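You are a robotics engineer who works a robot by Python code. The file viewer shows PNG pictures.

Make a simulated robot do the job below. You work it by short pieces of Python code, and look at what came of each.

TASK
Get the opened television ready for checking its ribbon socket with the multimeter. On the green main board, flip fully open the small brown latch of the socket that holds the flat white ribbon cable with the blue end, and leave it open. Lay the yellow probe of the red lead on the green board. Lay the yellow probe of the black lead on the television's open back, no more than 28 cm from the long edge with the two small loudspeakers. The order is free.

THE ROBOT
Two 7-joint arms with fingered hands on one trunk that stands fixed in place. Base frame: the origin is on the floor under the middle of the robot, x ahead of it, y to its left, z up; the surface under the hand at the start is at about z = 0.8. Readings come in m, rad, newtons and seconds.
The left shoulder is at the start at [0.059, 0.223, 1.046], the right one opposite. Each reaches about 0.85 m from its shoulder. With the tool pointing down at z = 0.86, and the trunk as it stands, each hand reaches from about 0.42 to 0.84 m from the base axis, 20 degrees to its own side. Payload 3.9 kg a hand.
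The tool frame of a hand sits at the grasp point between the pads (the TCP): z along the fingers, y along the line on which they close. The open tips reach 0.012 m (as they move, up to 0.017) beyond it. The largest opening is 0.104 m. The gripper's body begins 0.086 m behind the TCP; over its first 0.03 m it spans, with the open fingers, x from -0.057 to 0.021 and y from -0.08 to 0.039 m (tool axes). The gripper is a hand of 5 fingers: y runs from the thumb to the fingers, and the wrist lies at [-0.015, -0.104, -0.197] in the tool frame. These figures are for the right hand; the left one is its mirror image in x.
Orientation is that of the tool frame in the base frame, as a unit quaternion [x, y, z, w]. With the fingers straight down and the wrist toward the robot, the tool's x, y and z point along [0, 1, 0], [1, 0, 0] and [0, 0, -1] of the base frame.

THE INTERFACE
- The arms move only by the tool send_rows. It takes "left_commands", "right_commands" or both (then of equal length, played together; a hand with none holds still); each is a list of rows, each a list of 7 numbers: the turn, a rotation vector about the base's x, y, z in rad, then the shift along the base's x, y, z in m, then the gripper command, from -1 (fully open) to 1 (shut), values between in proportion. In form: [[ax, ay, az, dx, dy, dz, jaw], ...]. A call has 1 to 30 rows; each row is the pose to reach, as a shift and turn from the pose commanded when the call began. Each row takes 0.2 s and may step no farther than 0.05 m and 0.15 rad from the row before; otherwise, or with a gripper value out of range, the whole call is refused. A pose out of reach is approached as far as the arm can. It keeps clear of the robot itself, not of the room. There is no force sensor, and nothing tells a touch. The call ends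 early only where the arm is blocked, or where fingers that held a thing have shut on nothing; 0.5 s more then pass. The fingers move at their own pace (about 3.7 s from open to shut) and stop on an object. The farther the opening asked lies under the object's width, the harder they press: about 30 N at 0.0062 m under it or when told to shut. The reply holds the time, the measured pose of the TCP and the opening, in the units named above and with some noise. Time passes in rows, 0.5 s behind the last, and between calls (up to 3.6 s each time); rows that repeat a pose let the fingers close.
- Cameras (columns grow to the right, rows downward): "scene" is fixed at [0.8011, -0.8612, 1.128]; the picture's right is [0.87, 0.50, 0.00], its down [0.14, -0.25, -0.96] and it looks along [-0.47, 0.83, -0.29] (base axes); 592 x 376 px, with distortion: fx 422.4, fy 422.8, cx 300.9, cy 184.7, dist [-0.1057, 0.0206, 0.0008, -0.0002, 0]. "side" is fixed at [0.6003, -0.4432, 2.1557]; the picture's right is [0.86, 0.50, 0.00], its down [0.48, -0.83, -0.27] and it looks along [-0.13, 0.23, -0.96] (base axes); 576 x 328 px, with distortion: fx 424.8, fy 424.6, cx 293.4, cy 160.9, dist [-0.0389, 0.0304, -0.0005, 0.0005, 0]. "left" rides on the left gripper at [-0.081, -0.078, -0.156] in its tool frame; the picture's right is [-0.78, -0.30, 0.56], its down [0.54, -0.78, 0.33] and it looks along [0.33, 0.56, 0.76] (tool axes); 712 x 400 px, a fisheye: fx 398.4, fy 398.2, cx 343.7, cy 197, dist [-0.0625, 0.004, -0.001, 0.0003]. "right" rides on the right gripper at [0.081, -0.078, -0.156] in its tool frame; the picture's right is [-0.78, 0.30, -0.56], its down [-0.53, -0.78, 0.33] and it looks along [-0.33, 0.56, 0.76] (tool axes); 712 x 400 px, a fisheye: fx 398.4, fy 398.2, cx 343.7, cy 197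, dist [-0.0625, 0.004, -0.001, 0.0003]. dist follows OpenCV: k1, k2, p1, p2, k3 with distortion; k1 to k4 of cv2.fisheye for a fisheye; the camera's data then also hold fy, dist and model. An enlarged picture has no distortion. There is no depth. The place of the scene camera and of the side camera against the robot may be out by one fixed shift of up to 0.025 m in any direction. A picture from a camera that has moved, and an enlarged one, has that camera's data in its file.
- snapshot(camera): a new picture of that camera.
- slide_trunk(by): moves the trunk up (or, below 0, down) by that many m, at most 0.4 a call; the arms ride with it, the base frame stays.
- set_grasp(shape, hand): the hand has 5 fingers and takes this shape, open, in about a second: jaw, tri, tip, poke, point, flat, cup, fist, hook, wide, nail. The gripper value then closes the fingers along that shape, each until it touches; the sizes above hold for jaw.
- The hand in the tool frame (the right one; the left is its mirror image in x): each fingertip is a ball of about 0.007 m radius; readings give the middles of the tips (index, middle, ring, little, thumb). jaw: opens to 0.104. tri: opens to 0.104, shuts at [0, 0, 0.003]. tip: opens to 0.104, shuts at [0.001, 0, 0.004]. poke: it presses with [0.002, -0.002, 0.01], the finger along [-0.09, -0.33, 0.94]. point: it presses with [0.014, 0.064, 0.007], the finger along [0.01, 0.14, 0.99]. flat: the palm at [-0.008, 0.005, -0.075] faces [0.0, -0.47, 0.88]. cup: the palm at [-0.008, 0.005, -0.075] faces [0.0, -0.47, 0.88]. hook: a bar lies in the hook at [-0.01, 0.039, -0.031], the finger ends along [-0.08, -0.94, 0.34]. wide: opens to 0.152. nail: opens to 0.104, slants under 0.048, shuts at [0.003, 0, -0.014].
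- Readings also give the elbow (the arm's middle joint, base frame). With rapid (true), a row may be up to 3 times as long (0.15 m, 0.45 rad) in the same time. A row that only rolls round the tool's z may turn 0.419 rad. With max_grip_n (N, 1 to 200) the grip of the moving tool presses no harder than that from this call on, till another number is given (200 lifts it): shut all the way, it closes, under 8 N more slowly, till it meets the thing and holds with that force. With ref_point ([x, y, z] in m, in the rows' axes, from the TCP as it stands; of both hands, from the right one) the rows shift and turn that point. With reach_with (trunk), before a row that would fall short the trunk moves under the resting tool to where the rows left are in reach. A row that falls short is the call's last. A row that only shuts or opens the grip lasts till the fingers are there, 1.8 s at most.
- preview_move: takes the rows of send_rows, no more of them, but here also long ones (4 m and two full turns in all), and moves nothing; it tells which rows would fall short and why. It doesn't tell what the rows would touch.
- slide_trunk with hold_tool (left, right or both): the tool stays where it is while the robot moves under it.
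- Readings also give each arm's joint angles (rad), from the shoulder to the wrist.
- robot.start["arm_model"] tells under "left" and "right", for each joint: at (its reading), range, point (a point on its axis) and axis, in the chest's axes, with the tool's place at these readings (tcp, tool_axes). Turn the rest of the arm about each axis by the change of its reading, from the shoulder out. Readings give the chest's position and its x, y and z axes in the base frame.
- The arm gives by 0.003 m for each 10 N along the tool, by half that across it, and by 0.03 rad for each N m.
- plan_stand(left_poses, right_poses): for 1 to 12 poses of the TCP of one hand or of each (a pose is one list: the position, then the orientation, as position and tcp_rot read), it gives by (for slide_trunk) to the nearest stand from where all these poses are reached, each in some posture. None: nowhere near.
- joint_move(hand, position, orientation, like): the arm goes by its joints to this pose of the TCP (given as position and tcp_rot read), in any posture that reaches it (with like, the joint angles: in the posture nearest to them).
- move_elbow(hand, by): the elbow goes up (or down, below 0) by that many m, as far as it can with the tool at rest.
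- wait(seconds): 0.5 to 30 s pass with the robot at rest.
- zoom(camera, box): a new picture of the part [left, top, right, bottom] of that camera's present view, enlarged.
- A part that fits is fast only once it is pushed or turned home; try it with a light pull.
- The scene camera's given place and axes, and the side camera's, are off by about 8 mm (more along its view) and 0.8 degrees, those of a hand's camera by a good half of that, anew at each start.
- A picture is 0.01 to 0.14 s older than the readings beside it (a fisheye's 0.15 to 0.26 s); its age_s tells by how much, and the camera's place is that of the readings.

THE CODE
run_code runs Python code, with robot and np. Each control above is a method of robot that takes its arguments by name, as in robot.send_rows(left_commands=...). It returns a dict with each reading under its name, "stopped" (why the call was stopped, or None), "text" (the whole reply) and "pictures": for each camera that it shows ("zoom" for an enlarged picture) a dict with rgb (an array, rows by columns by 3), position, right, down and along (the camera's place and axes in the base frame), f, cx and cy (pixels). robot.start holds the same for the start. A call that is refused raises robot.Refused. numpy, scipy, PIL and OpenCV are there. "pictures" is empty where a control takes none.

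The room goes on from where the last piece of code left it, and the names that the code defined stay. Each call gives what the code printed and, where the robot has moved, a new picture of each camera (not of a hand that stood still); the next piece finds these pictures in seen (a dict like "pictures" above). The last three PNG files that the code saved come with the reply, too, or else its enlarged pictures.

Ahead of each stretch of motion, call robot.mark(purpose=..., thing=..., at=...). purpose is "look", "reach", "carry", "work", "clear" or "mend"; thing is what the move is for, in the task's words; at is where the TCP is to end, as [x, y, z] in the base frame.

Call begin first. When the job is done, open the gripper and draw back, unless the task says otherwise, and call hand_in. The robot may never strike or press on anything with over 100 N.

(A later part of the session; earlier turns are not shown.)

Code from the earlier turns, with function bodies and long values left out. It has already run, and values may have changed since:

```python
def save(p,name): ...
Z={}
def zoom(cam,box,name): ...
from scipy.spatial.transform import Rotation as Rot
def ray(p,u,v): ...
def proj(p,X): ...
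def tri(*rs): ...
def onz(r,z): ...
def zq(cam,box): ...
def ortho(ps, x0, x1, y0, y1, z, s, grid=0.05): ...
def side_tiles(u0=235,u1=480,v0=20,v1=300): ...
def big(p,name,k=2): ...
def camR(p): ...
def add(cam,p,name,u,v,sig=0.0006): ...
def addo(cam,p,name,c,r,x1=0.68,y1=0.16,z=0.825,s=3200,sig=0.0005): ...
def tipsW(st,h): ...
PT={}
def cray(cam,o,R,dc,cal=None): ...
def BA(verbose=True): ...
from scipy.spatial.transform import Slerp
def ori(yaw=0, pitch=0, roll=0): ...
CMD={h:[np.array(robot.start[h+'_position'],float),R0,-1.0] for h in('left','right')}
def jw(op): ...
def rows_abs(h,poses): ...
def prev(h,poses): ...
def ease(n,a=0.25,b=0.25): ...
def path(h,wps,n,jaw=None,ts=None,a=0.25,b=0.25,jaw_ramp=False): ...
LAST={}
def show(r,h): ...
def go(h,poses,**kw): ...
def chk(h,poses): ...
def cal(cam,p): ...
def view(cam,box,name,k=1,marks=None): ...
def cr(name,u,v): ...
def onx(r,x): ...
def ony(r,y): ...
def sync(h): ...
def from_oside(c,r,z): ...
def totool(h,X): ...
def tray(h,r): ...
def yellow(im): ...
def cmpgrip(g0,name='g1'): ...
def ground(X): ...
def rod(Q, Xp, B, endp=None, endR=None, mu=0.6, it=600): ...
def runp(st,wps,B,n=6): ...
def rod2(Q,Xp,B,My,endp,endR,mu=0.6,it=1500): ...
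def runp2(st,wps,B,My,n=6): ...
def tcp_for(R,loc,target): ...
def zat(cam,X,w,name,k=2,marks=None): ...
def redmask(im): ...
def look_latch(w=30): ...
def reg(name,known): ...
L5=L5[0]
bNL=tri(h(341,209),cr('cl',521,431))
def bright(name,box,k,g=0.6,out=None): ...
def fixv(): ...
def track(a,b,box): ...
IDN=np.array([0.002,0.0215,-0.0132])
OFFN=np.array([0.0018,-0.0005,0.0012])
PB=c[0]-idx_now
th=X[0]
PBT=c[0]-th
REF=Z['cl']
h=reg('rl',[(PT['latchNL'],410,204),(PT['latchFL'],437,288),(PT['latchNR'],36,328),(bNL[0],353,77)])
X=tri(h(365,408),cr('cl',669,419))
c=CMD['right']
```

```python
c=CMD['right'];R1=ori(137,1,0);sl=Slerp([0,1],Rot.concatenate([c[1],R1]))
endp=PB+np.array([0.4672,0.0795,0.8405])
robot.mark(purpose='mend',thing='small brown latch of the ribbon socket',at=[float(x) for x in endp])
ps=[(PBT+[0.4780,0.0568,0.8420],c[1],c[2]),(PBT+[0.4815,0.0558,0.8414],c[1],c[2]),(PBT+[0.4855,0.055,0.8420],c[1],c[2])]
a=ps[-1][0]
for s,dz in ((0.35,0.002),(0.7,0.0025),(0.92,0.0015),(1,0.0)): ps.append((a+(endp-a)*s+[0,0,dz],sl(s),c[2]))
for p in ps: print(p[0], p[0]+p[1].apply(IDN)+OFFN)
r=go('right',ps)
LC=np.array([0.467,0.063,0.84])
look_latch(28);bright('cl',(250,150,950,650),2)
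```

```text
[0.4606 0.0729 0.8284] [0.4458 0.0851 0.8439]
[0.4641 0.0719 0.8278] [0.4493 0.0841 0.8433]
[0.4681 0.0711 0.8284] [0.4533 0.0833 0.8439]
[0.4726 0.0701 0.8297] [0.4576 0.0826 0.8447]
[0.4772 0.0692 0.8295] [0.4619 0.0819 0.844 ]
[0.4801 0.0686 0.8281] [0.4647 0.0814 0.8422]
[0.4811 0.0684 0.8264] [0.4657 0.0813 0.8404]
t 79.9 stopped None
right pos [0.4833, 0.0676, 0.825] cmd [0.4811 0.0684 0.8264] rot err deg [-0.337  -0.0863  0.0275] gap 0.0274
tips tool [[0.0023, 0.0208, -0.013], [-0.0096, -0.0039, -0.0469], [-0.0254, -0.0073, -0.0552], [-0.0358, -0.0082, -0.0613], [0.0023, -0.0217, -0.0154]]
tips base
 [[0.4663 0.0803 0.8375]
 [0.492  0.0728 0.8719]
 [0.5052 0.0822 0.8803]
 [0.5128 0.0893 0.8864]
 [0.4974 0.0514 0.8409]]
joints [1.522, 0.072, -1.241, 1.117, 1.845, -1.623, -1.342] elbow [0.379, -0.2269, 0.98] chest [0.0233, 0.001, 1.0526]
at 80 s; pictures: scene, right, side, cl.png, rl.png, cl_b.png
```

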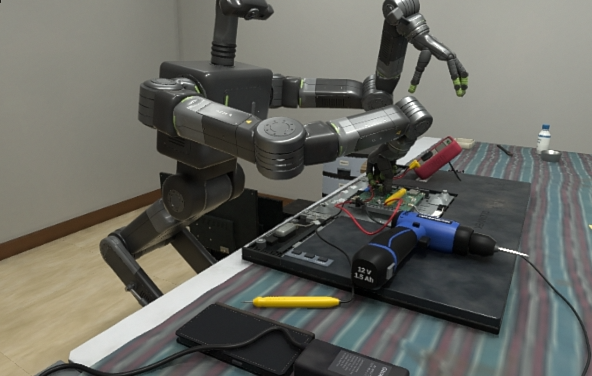

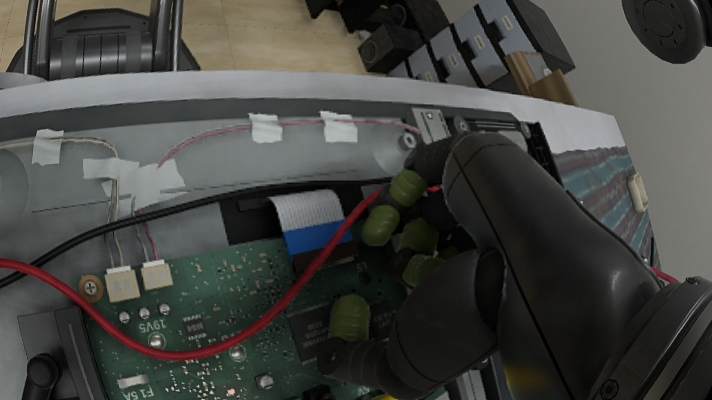

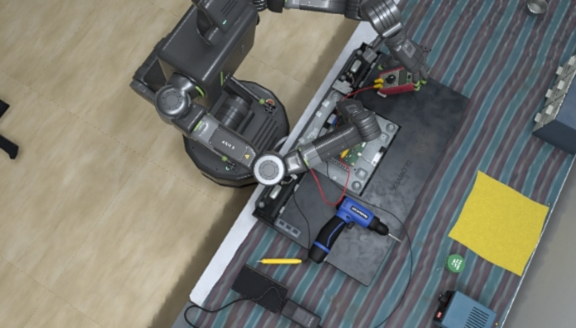

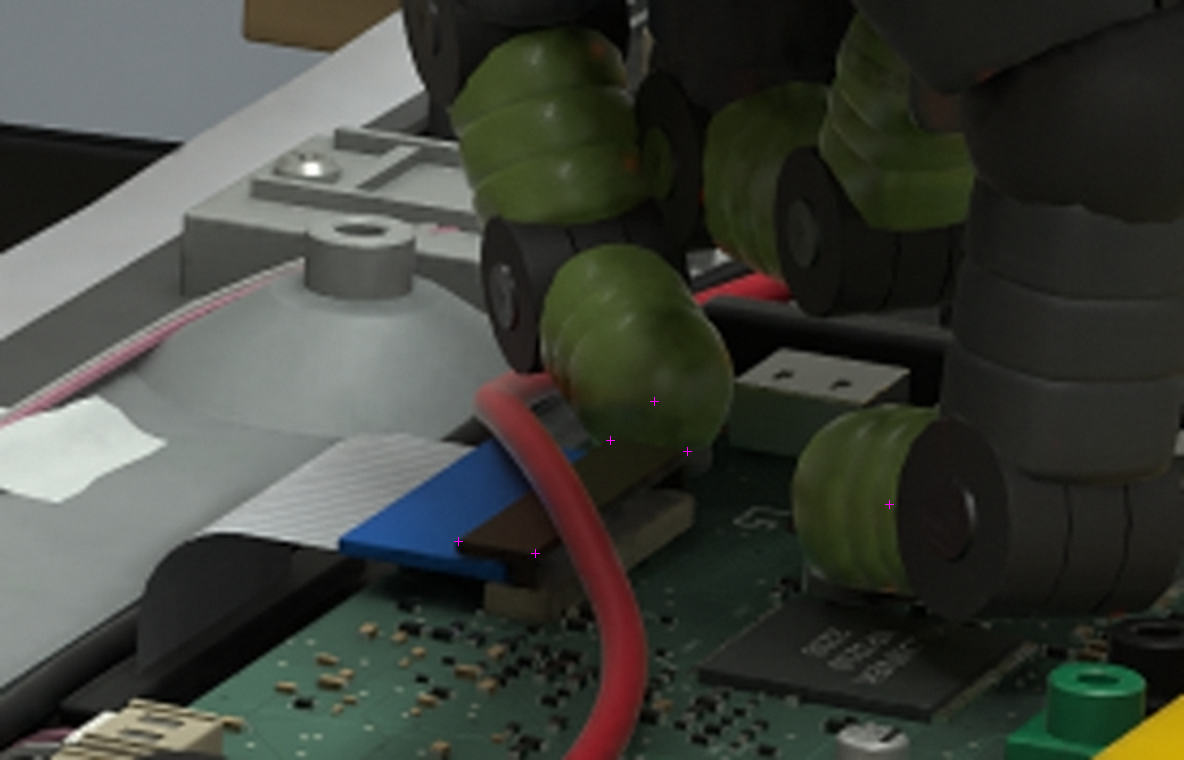

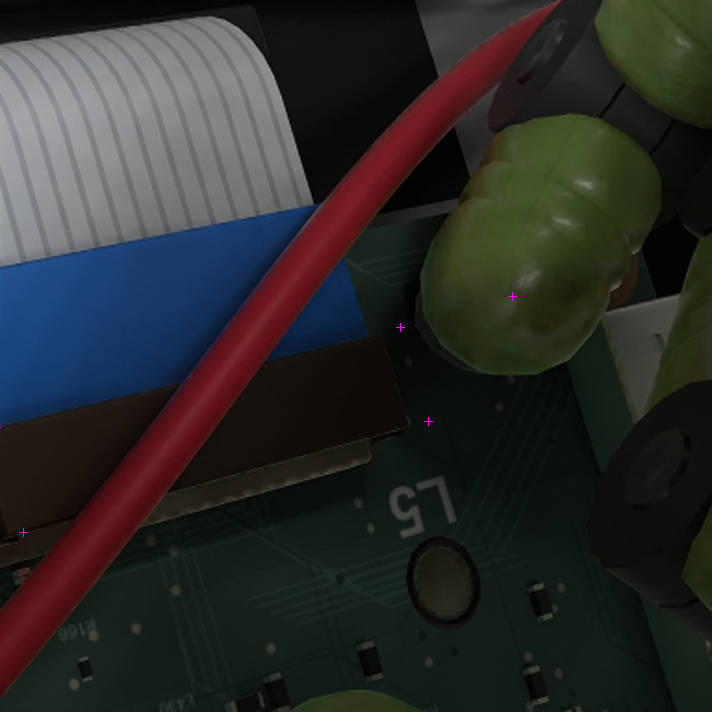

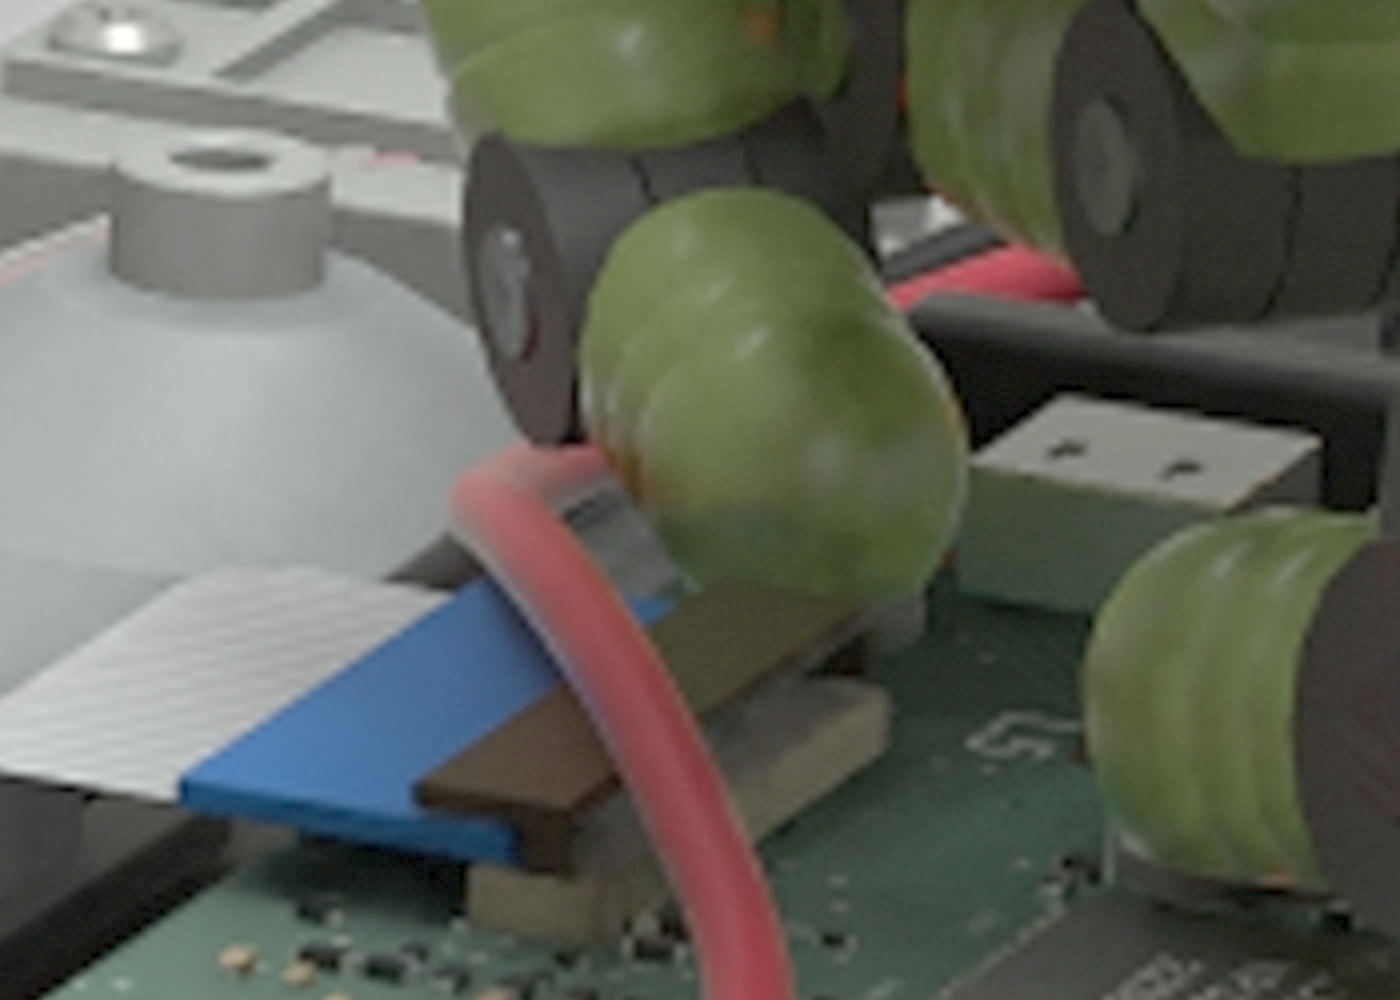

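```python
import inspect
print(CMD['right'], PB, IDN)
print(LAST['text'])
look_latch(28)
```

```text
[array([0.4811, 0.0684, 0.8264]), Rotation.from_matrix(array([[-0.682 , -0.7312,  0.0128],
                            [-0.7314,  0.6819, -0.0119],
                            [ 0.    , -0.0175, -0.9998]])), 0.46153846153846156] [ 0.0139 -0.0111 -0.0141] [ 0.002   0.0215 -0.0132]
time: 79.9
left_position: [0.5786, 0.1723, 1.072]
left_tcp_rot: [0.707, 0.707, 0.0, 0.0]
left_finger_gap: 0.1034
left_shape: jaw
left_fingertips: [[-0.0053, 0.0587, 0.0027], [0.0105, 0.0594, 0.0034], [0.0272, 0.06, 0.0004], [0.0429, 0.0575, -0.0191], [0.0001, -0.0586, 0.0021]]
left_joint angles: [1.672, 0.438, -0.665, 1.59, 0.86, -2.016, 0.679]
left_elbow: [0.3631, 0.3508, 1.0368]
right_position: [0.4833, 0.0676, 0.825]
right_tcp_rot: [-0.399, 0.917, -0.011, 0.003]
right_finger_gap: 0.0274
right_shape: nail
right_fingertips: [[0.0023, 0.0208, -0.013], [-0.0096, -0.0039, -0.0469], [-0.0254, -0.0073, -0.0552], [-0.0358, -0.0082, -0.0613], [0.0023, -0.0217, -0.0154]]
right_joint angles: [1.522, 0.072, -1.241, 1.117, 1.845, -1.623, -1.342]
right_elbow: [0.379, -0.2269, 0.98]
right joints allow a turn about the tool's z of: [4.189, -1.571]
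trunk travel left (down, up): [-0.171, 0.221]
chest position: [0.0233, 0.001, 1.0526]
chest axes: [[0.9845, -0.0002, -0.1754], [0.0, 1.0, -0.001], [0.1754, 0.001, 0.9845]]
at 80 s; pictures: cl.png, rl.png
```

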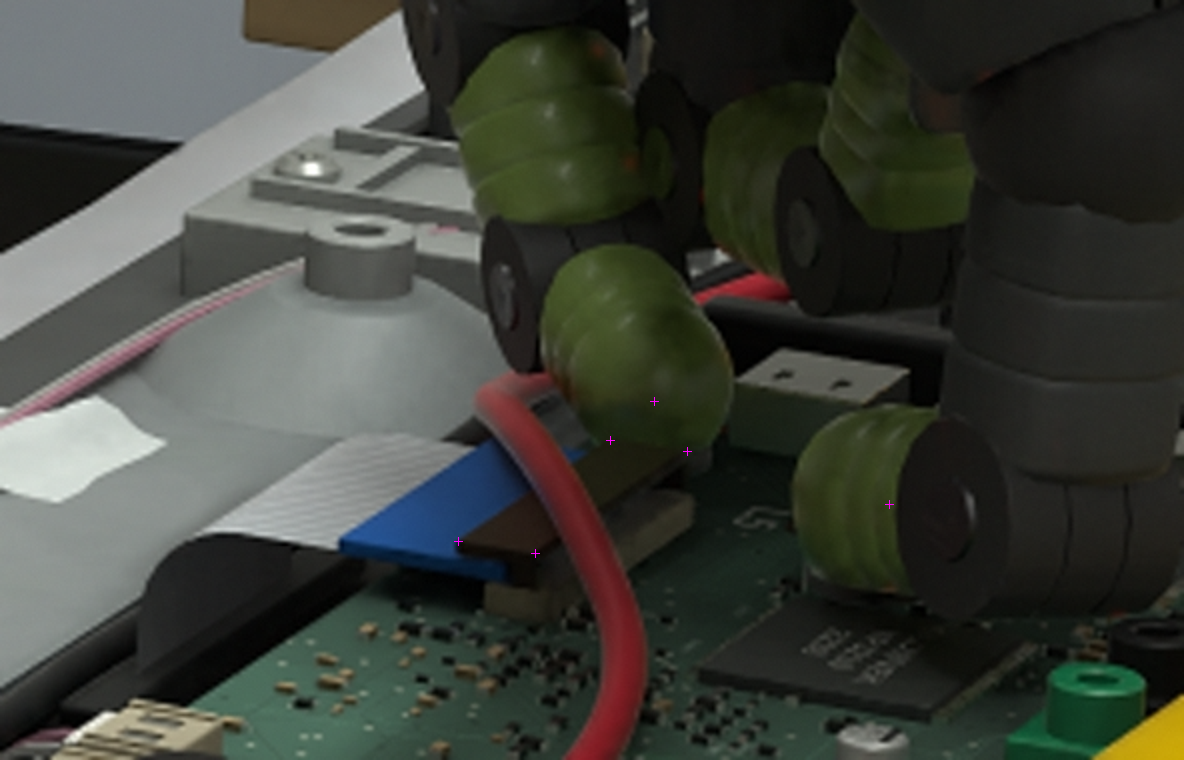

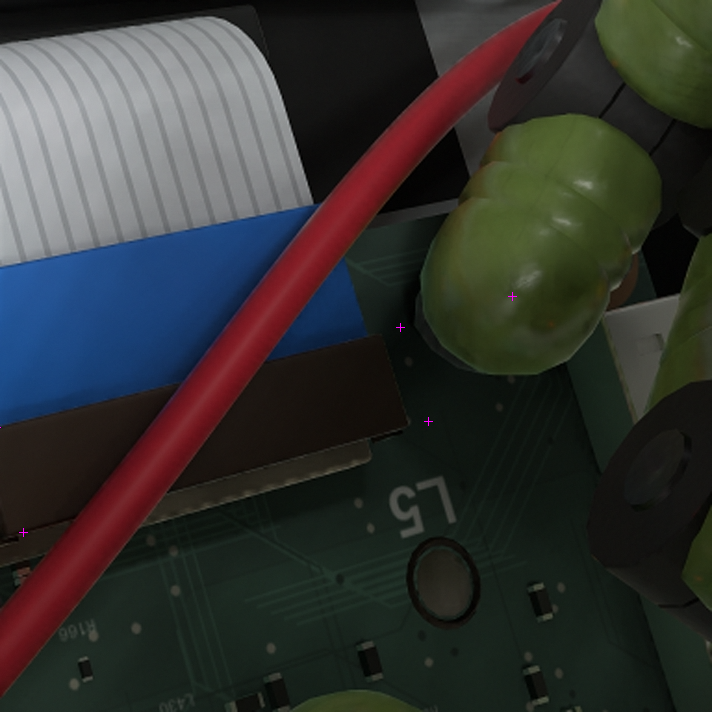

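```python
view('scene',[0,0,592,376],'s0',2)
zat('side',np.array([0.50,0.0,0.83]),150,'s1',2)
zat('scene',np.array([0.48,0.02,0.84]),110,'s2',2)
print(PT)
```

```text
{'blkL': array([0.6009, 0.0856, 0.8182]), 'blkR': array([ 0.5979, -0.0584,  0.8182]), 'blk_back': array([ 0.5939, -0.4006,  0.8068]), 'blk_nose': array([ 0.4844, -0.4624,  0.8068]), 'blk_tip': array([ 0.4681, -0.4716,  0.8067]), 'blueNR': array([0.4551, 0.0365, 0.8353]), 'bossFL': array([0.6329, 0.1298, 0.8367]), 'bossFR': array([ 0.6278, -0.1039,  0.8361]), 'bossNL': array([0.4171, 0.1377, 0.8313]), 'bossNR': array([ 0.4122, -0.0894,  0.831 ]), 'cap1': array([ 0.5331, -0.0389,  0.837 ]), 'cream': array([ 0.5623, -0.0295,  0.8317]), 'gnd': array([0.5704, 0.0572, 0.8305]), 'green': array([0.5275, 0.0142, 0.8409]), 'h1': array([ 0.4426, -0.147 ,  0.8225]), 'h2': array([ 0.4358, -0.14  ,  0.8226]), 'h3': array([ 0.4184, -0.1614,  0.8226]), 'latchFL': array([0.4733, 0.0697, 0.8369]), 'latchFR': array([0.4725, 0.0359, 0.8369]), 'latchNL': array([0.4663, 0.07  , 0.8368]), 'latchNR': array([0.4656, 0.0362, 0.8368]), 'pink': array([ 0.5409, -0.0022,  0.8318]), 'plus': array([ 0.5062, -0.3422,  0.8286]), 'postR': array([ 0.5544, -0.1183,  0.8261]), 'red_back': array([ 0.5485, -0.4038,  0.8074]), 'red_nose': array([ 0.4218, -0.4039,  0.8083]), 'red_tip': array([ 0.4038, -0.4028,  0.8068]), 'sFL': array([0.6416, 0.1088, 0.8211]), 'sFR': array([ 0.6373, -0.0832,  0.821 ]), 'scrFL': array([0.5867, 0.0951, 0.8324]), 'scrFR': array([ 0.5835, -0.0496,  0.8329]), 'scrNL': array([0.4639, 0.0982, 0.8322]), 'scrNR': array([ 0.4606, -0.0467,  0.8334]), 'sp1': array([ 0.3967, -0.197 ,  0.8255]), 'sp2': array([ 0.3938, -0.3121,  0.8247]), 'sqFL': array([0.6271, 0.0871, 0.83  ]), 'sqFR': array([ 0.6238, -0.0608,  0.8295]), 'v12':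 array([ 0.5448, -0.0143,  0.8305]), 'red_nose2': array([ 0.422 , -0.4067,  0.8079]), 'red_tip2': array([ 0.4038, -0.4077,  0.8078])}
at 80 s; pictures: s0.png, s1.png, s2.png
```

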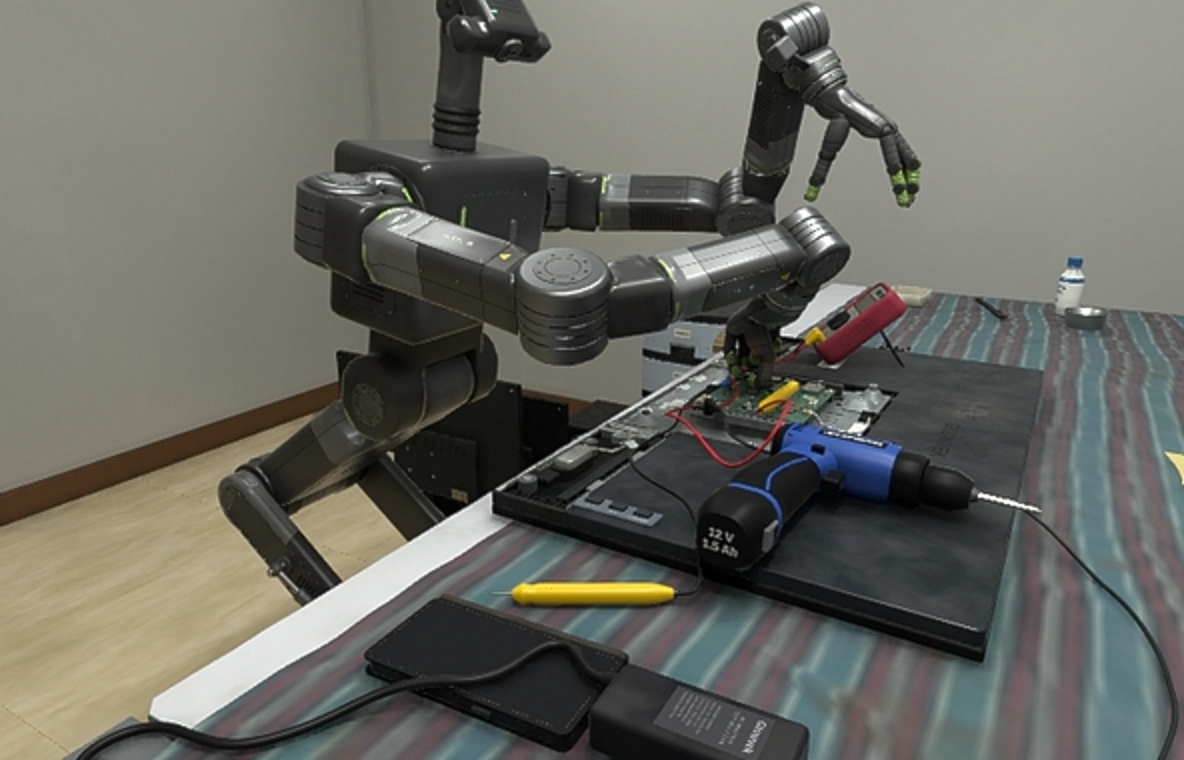

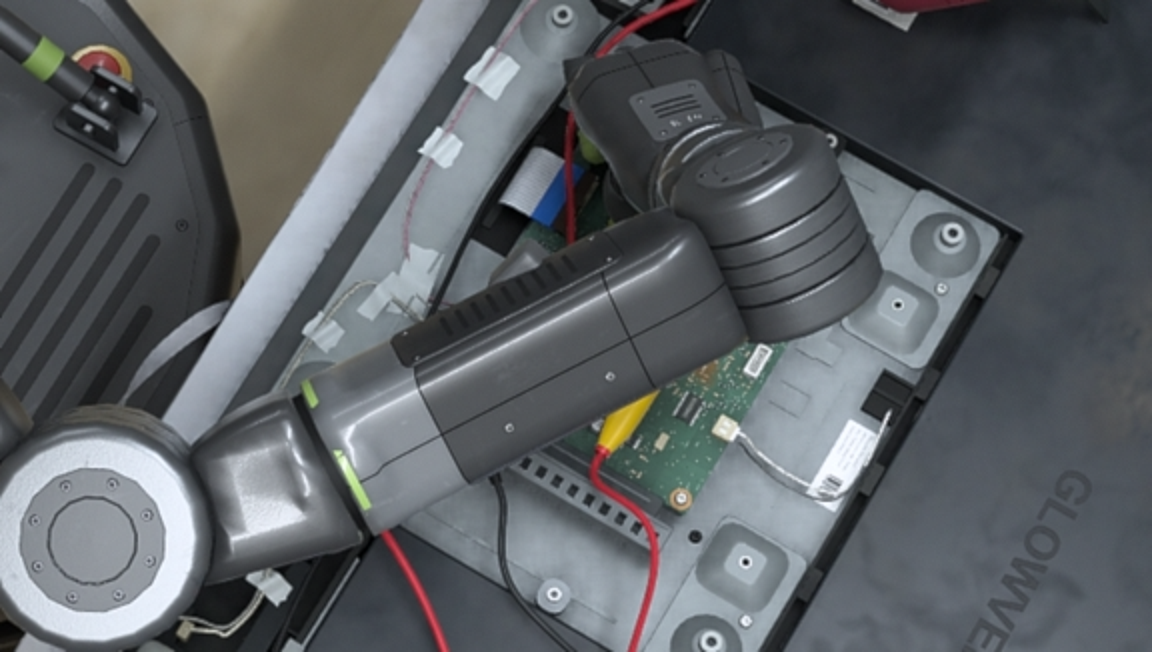

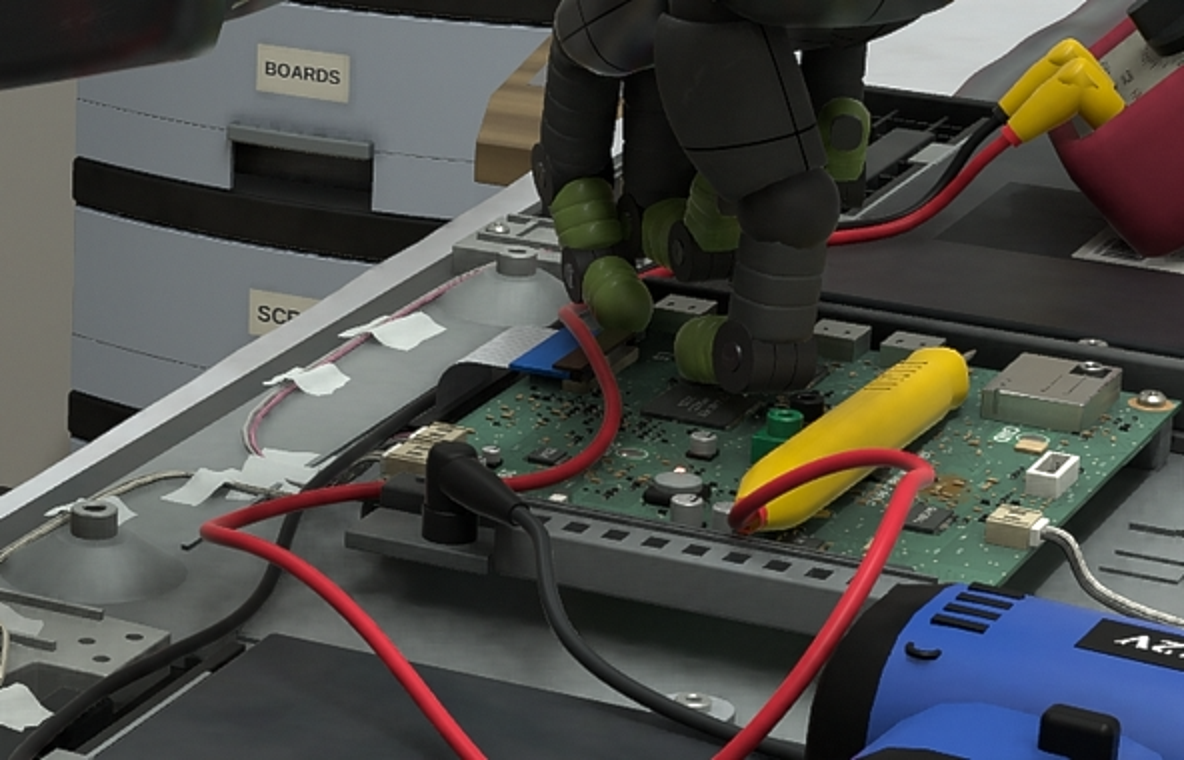

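```python
look_latch(28)
rr=reg('rl',[(PT['latchNL'],381,336),(PT['latchFL'],408,424),(L5,443,583)])
X=tri(rr(517,279),cr('cl',651,370));print(X)
print(tipsW(LAST,'right')[0])
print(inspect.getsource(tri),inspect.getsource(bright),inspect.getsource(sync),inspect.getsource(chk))
bright('rl',[340,200,640,460],3)
```

```text
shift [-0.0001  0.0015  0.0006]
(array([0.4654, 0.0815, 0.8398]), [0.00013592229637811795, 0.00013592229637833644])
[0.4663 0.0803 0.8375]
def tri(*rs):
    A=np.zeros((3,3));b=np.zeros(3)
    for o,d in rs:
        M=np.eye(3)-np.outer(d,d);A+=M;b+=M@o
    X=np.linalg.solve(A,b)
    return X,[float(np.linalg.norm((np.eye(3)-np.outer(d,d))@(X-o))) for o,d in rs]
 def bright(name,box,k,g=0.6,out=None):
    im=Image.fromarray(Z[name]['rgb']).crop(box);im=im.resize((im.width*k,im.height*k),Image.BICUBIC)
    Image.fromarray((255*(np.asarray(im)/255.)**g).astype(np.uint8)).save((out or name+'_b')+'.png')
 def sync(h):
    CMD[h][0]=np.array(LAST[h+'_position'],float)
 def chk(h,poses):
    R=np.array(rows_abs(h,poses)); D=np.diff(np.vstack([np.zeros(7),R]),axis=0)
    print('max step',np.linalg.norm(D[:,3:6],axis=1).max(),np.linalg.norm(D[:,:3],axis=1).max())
at 80 s; pictures: cl.png, rl.png, rl_b.png
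```

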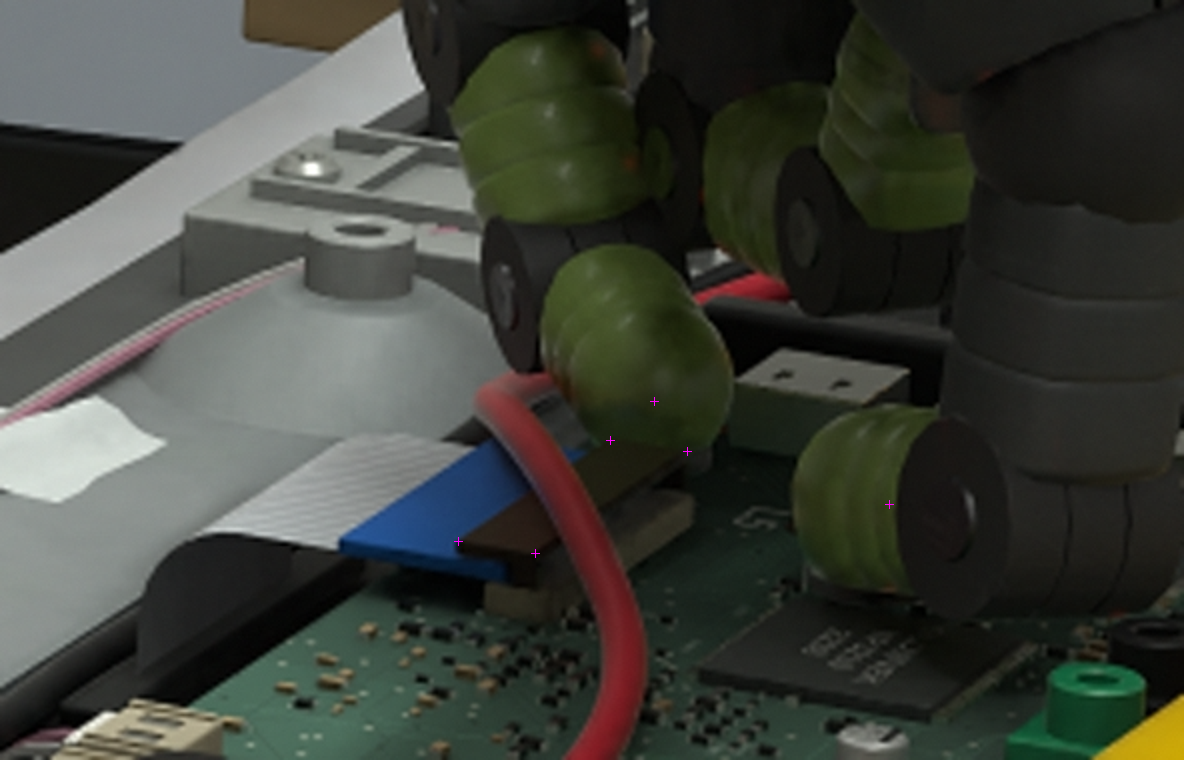

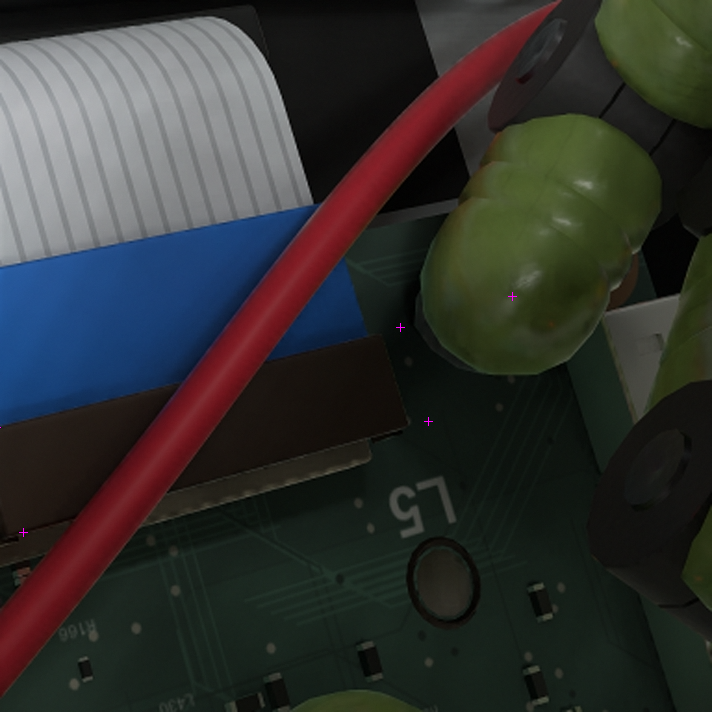

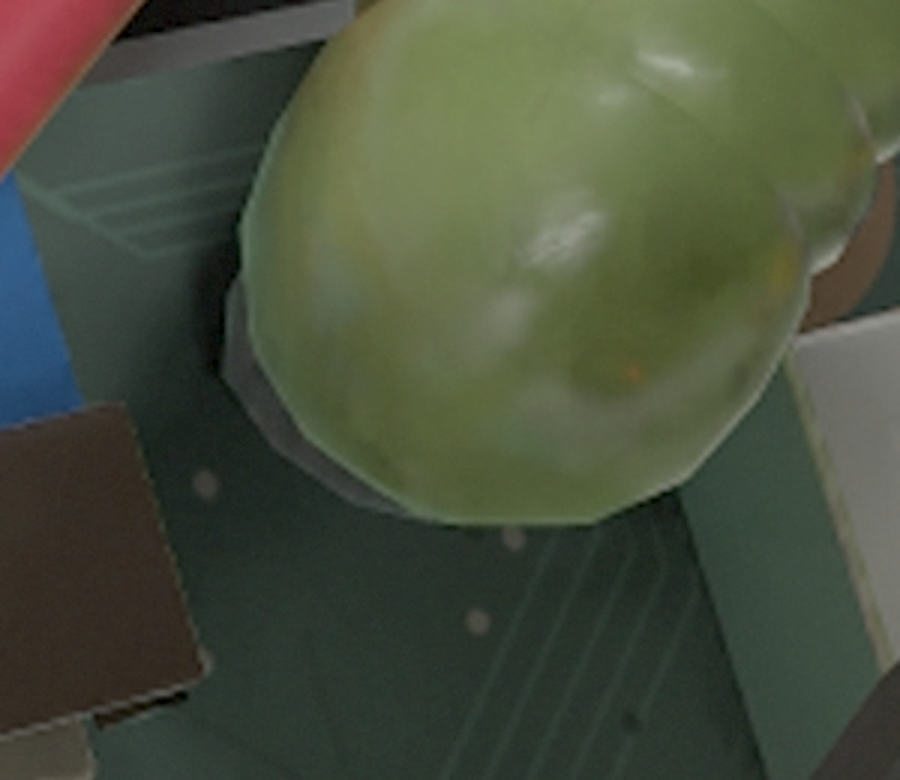

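```python
R137=ori(137,1,0);J=CMD['right'][2]
c0=CMD['right'][0].copy()
tg=c0+[0.0022,-0.0075,0.0007]
robot.mark(purpose='work',thing='brown latch of the ribbon socket',at=tg.tolist())
go('right',[(c0+[0.0018,-0.002,0.0007],R137,J),(c0+[0.0022,-0.004,0.0007],R137,J),(c0+[0.0022,-0.006,0.0007],R137,J),(tg,R137,J)])
print(tipsW(LAST,'right')[0],LAST['right_fingertips'][0])
look_latch(28)
```

```text
t 80.8 stopped None
right pos [0.4857, 0.0612, 0.8268] cmd [0.4833 0.0609 0.8271] rot err deg [-0.2316 -0.0415 -0.0772] gap 0.0282
tips tool [[0.0013, 0.0221, -0.0131], [-0.0096, -0.0039, -0.0469], [-0.0254, -0.0073, -0.0552], [-0.0358, -0.0082, -0.0613], [0.0023, -0.0217, -0.0154]]
tips base
 [[0.4685 0.0755 0.8394]
 [0.4945 0.0663 0.8737]
 [0.5076 0.0756 0.8821]
 [0.5153 0.0827 0.8882]
 [0.4998 0.0449 0.8427]]
joints [1.522, 0.089, -1.236, 1.127, 1.847, -1.63, -1.346] elbow [0.3825, -0.2342, 0.9801] chest [0.0233, 0.0012, 1.0526]
[0.4685 0.0755 0.8394] [0.0013, 0.0221, -0.0131]
at 81 s; pictures: scene, right, side, cl.png, rl.png
```

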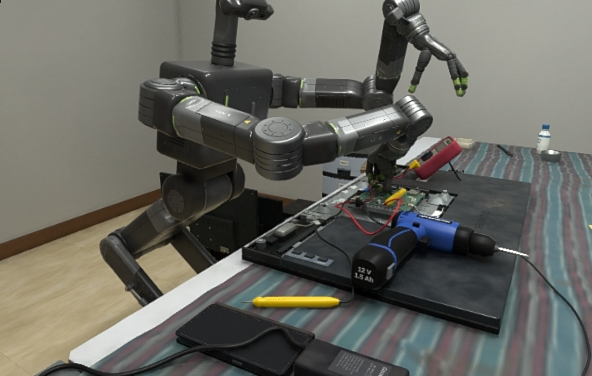

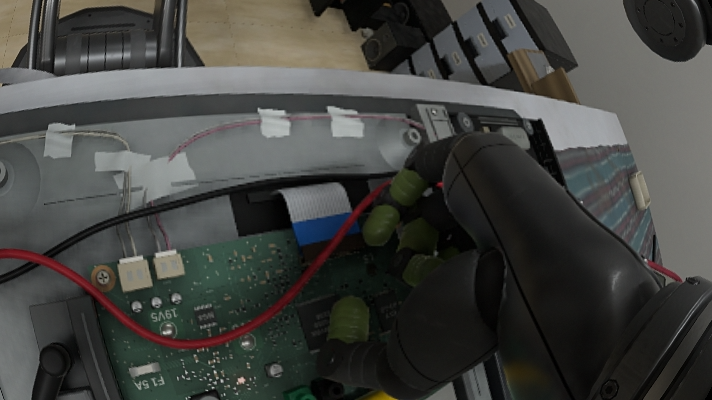

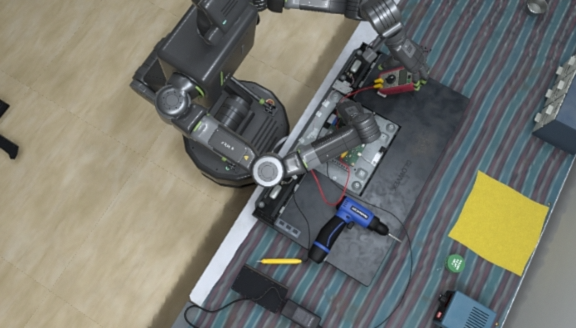

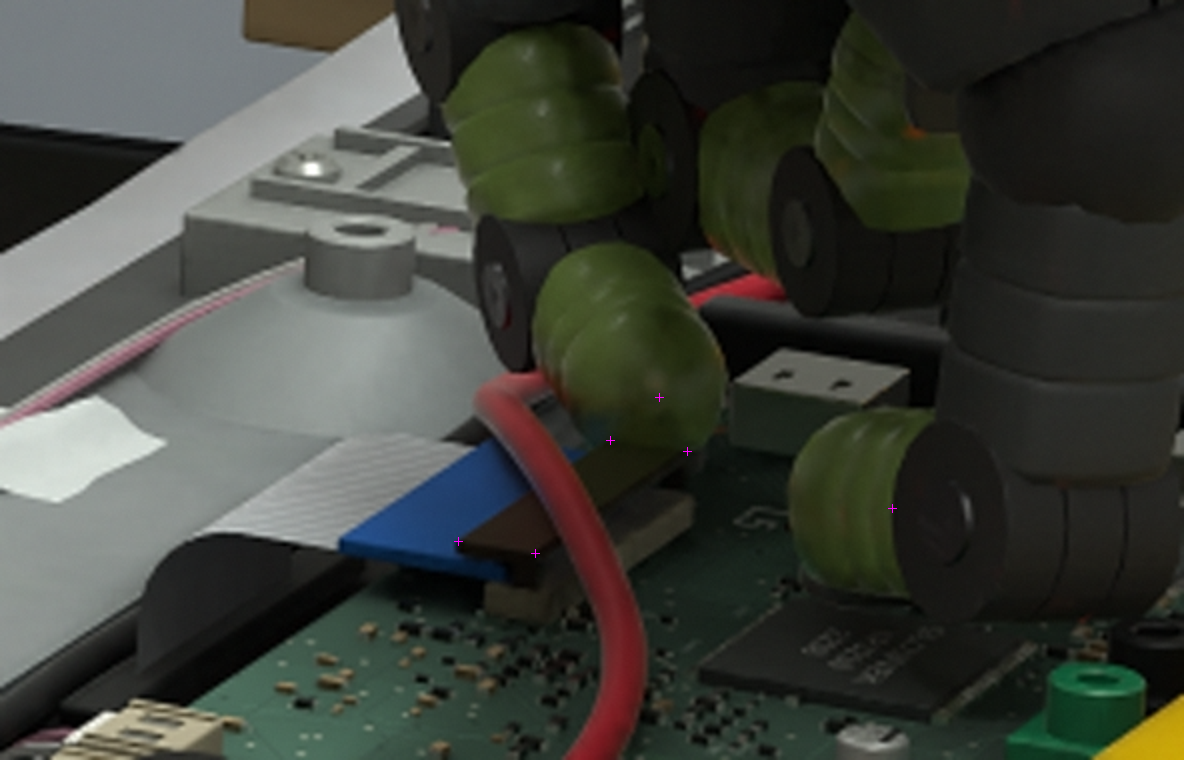

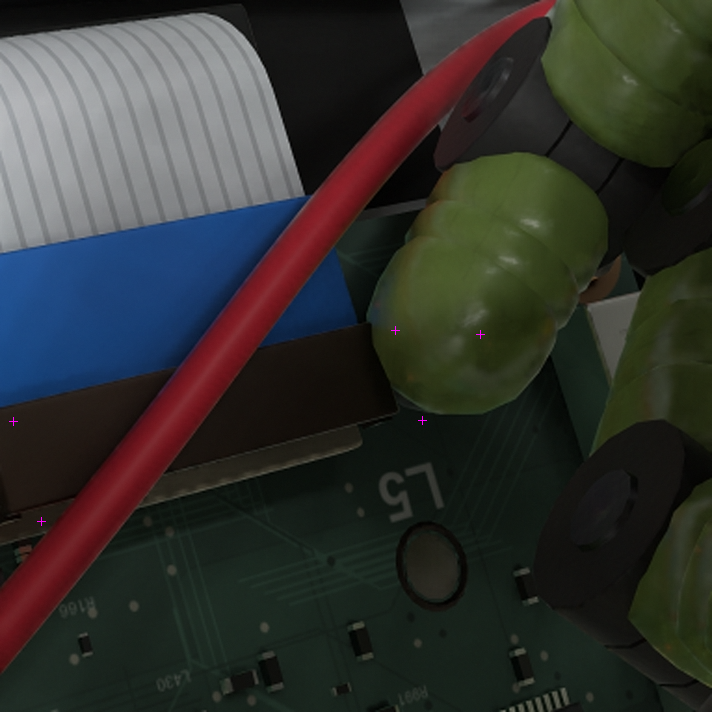

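```python
rr=reg('rl',[(PT['latchNL'],371,322),(PT['latchFL'],398,410),(L5,432,566)])
X=tri(rr(464,319),cr('cl',642,371));print(X)
bright('rl',[300,240,560,460],4)
bright('cl',[500,330,780,560],4)
```

```text
shift [ 0.0009  0.002  -0.    ]
(array([0.4679, 0.0738, 0.8422]), [0.00042277791798335203, 0.0004227779179833669])
at 81 s; pictures: rl_b.png, cl_b.png
```

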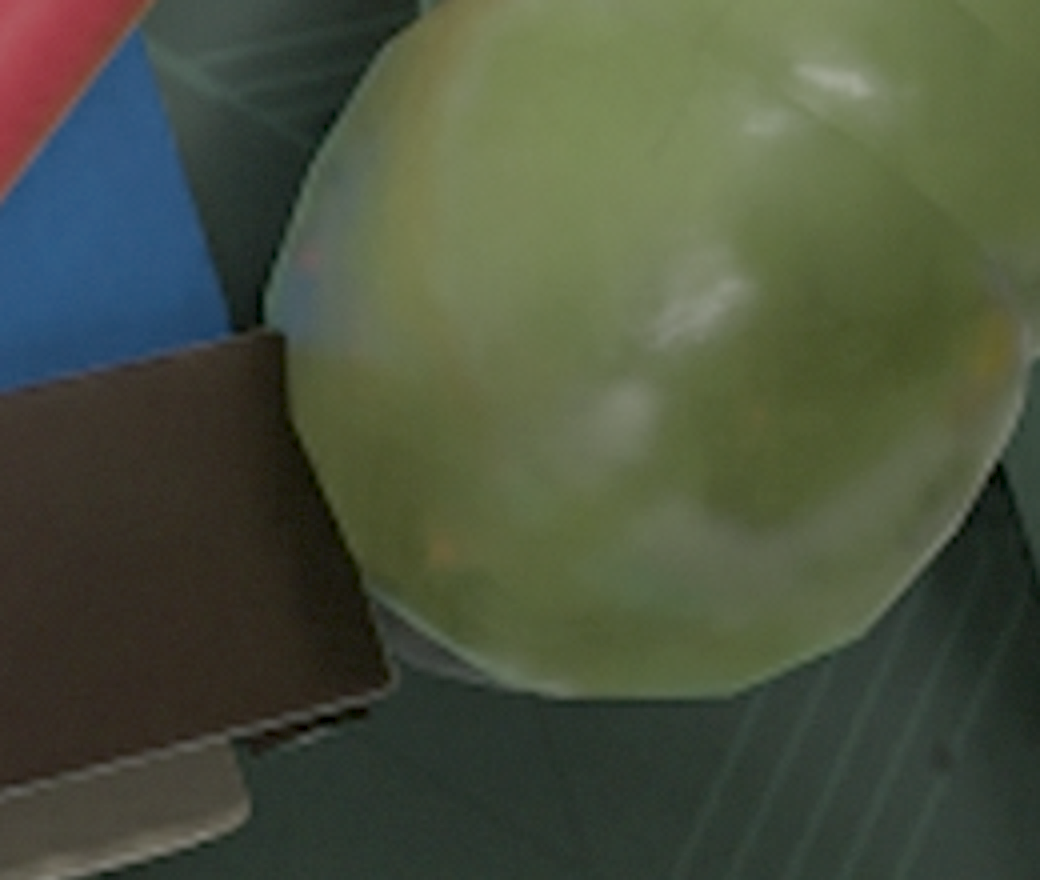

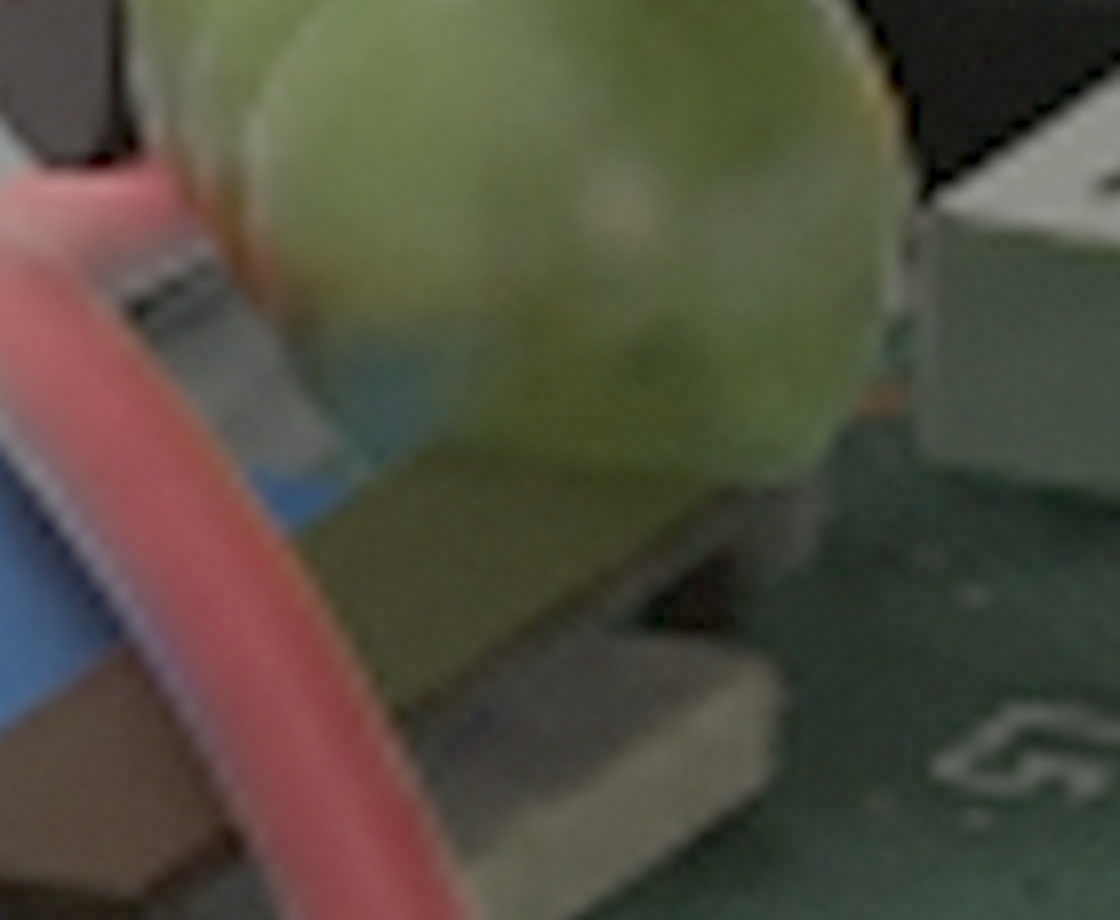

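```python
c1=CMD['right'][0].copy()
ps=[(c1+[0.0003,-0.002,0],R137,J)]+[(c1+[0.0003+0.0001*i,-0.0025,0.0006*i],R137,J) for i in range(1,7)]
robot.mark(purpose='work',thing='brown latch of the ribbon socket',at=ps[-1][0].tolist())
go('right',ps)
print(tipsW(LAST,'right')[0],LAST['right_fingertips'][0])
look_latch(28)
```

```text
t 82.3 stopped None
right pos [0.485, 0.0597, 0.8282] cmd [0.4842 0.0584 0.8307] rot err deg [-0.4877 -0.0269  0.0262] gap 0.0298
tips tool [[0.0016, 0.023, -0.0133], [-0.0096, -0.0039, -0.0469], [-0.0254, -0.0073, -0.0552], [-0.0358, -0.0082, -0.0613], [0.0032, -0.0218, -0.0149]]
tips base
 [[0.4669 0.0745 0.841 ]
 [0.4938 0.065  0.8751]
 [0.5069 0.0744 0.8834]
 [0.5146 0.0816 0.8895]
 [0.4986 0.0428 0.8436]]
joints [1.524, 0.091, -1.232, 1.126, 1.848, -1.635, -1.347] elbow [0.3812, -0.2363, 0.981] chest [0.0224, 0.0023, 1.0524]
[0.4669 0.0745 0.841 ] [0.0016, 0.023, -0.0133]
at 82 s; pictures: scene, side, cl.png, rl.png
```

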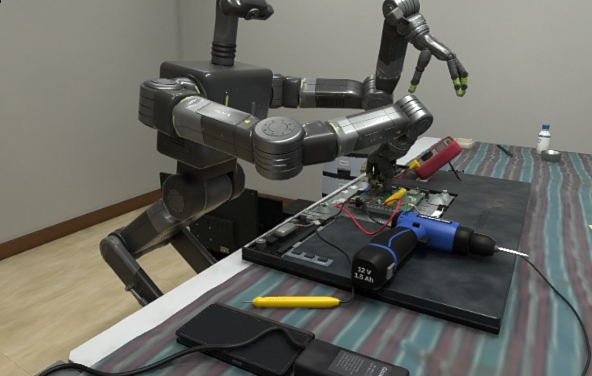

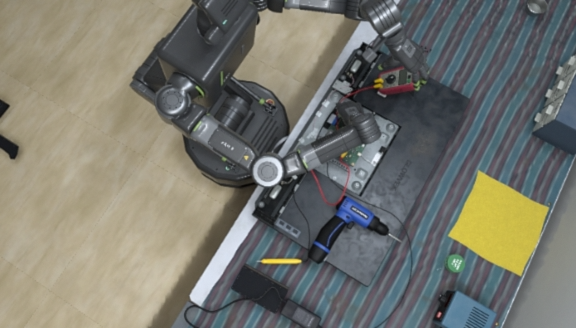

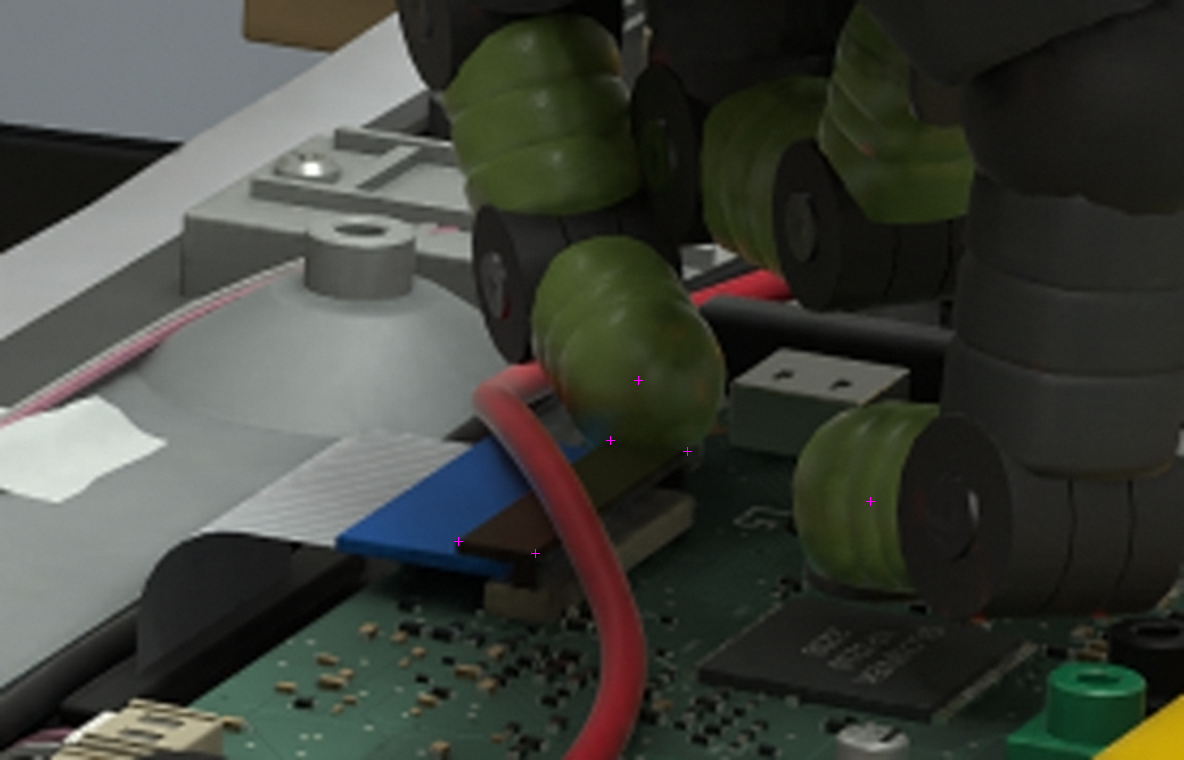

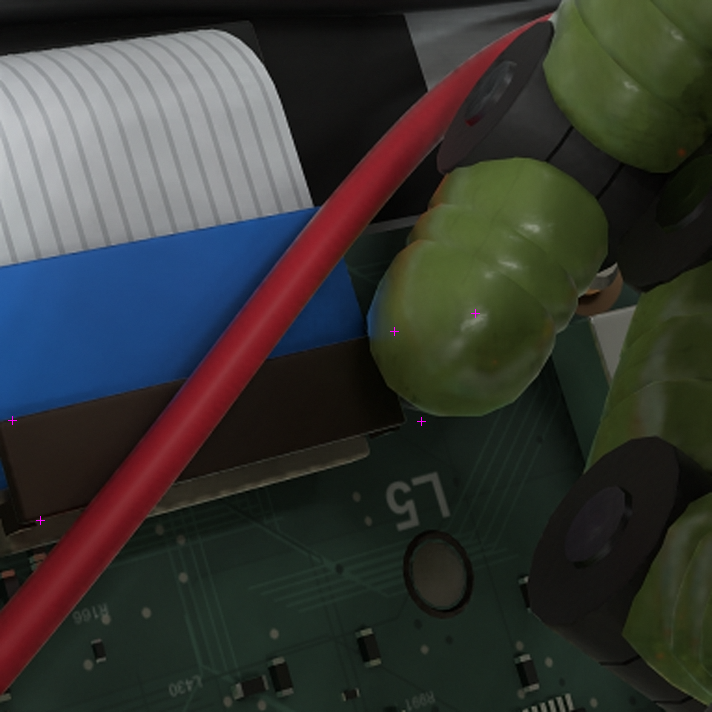

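```python
old=Z['cl']['rgb'].copy()
c2=CMD['right'][0].copy()
ps=[(c2+[0.0001*i,0,0.0006*i],R137,J) for i in range(1,5)]
robot.mark(purpose='work',thing='brown latch of the ribbon socket',at=ps[-1][0].tolist())
go('right',ps)
print(tipsW(LAST,'right')[0],LAST['right_fingertips'][0])
look_latch(28)
```

```text
t 83.4 stopped None
right pos [0.4845, 0.0589, 0.8285] cmd [0.4846 0.0584 0.8331] rot err deg [-0.652  -0.2244 -0.0788] gap 0.0284
tips tool [[0.0015, 0.0226, -0.0126], [-0.0096, -0.0039, -0.0469], [-0.0254, -0.0073, -0.0552], [-0.0358, -0.0082, -0.0613], [0.0032, -0.0218, -0.0149]]
tips base
 [[0.4668 0.0735 0.8405]
 [0.4931 0.0643 0.8754]
 [0.5063 0.0738 0.8837]
 [0.5139 0.0809 0.8898]
 [0.498  0.042  0.844 ]]
joints [1.525, 0.094, -1.232, 1.134, 1.847, -1.635, -1.34] elbow [0.3813, -0.2362, 0.9824] chest [0.0239, 0.0021, 1.052]
[0.4668 0.0735 0.8405] [0.0015, 0.0226, -0.0126]
at 83 s; pictures: scene, side, cl.png, rl.png
```

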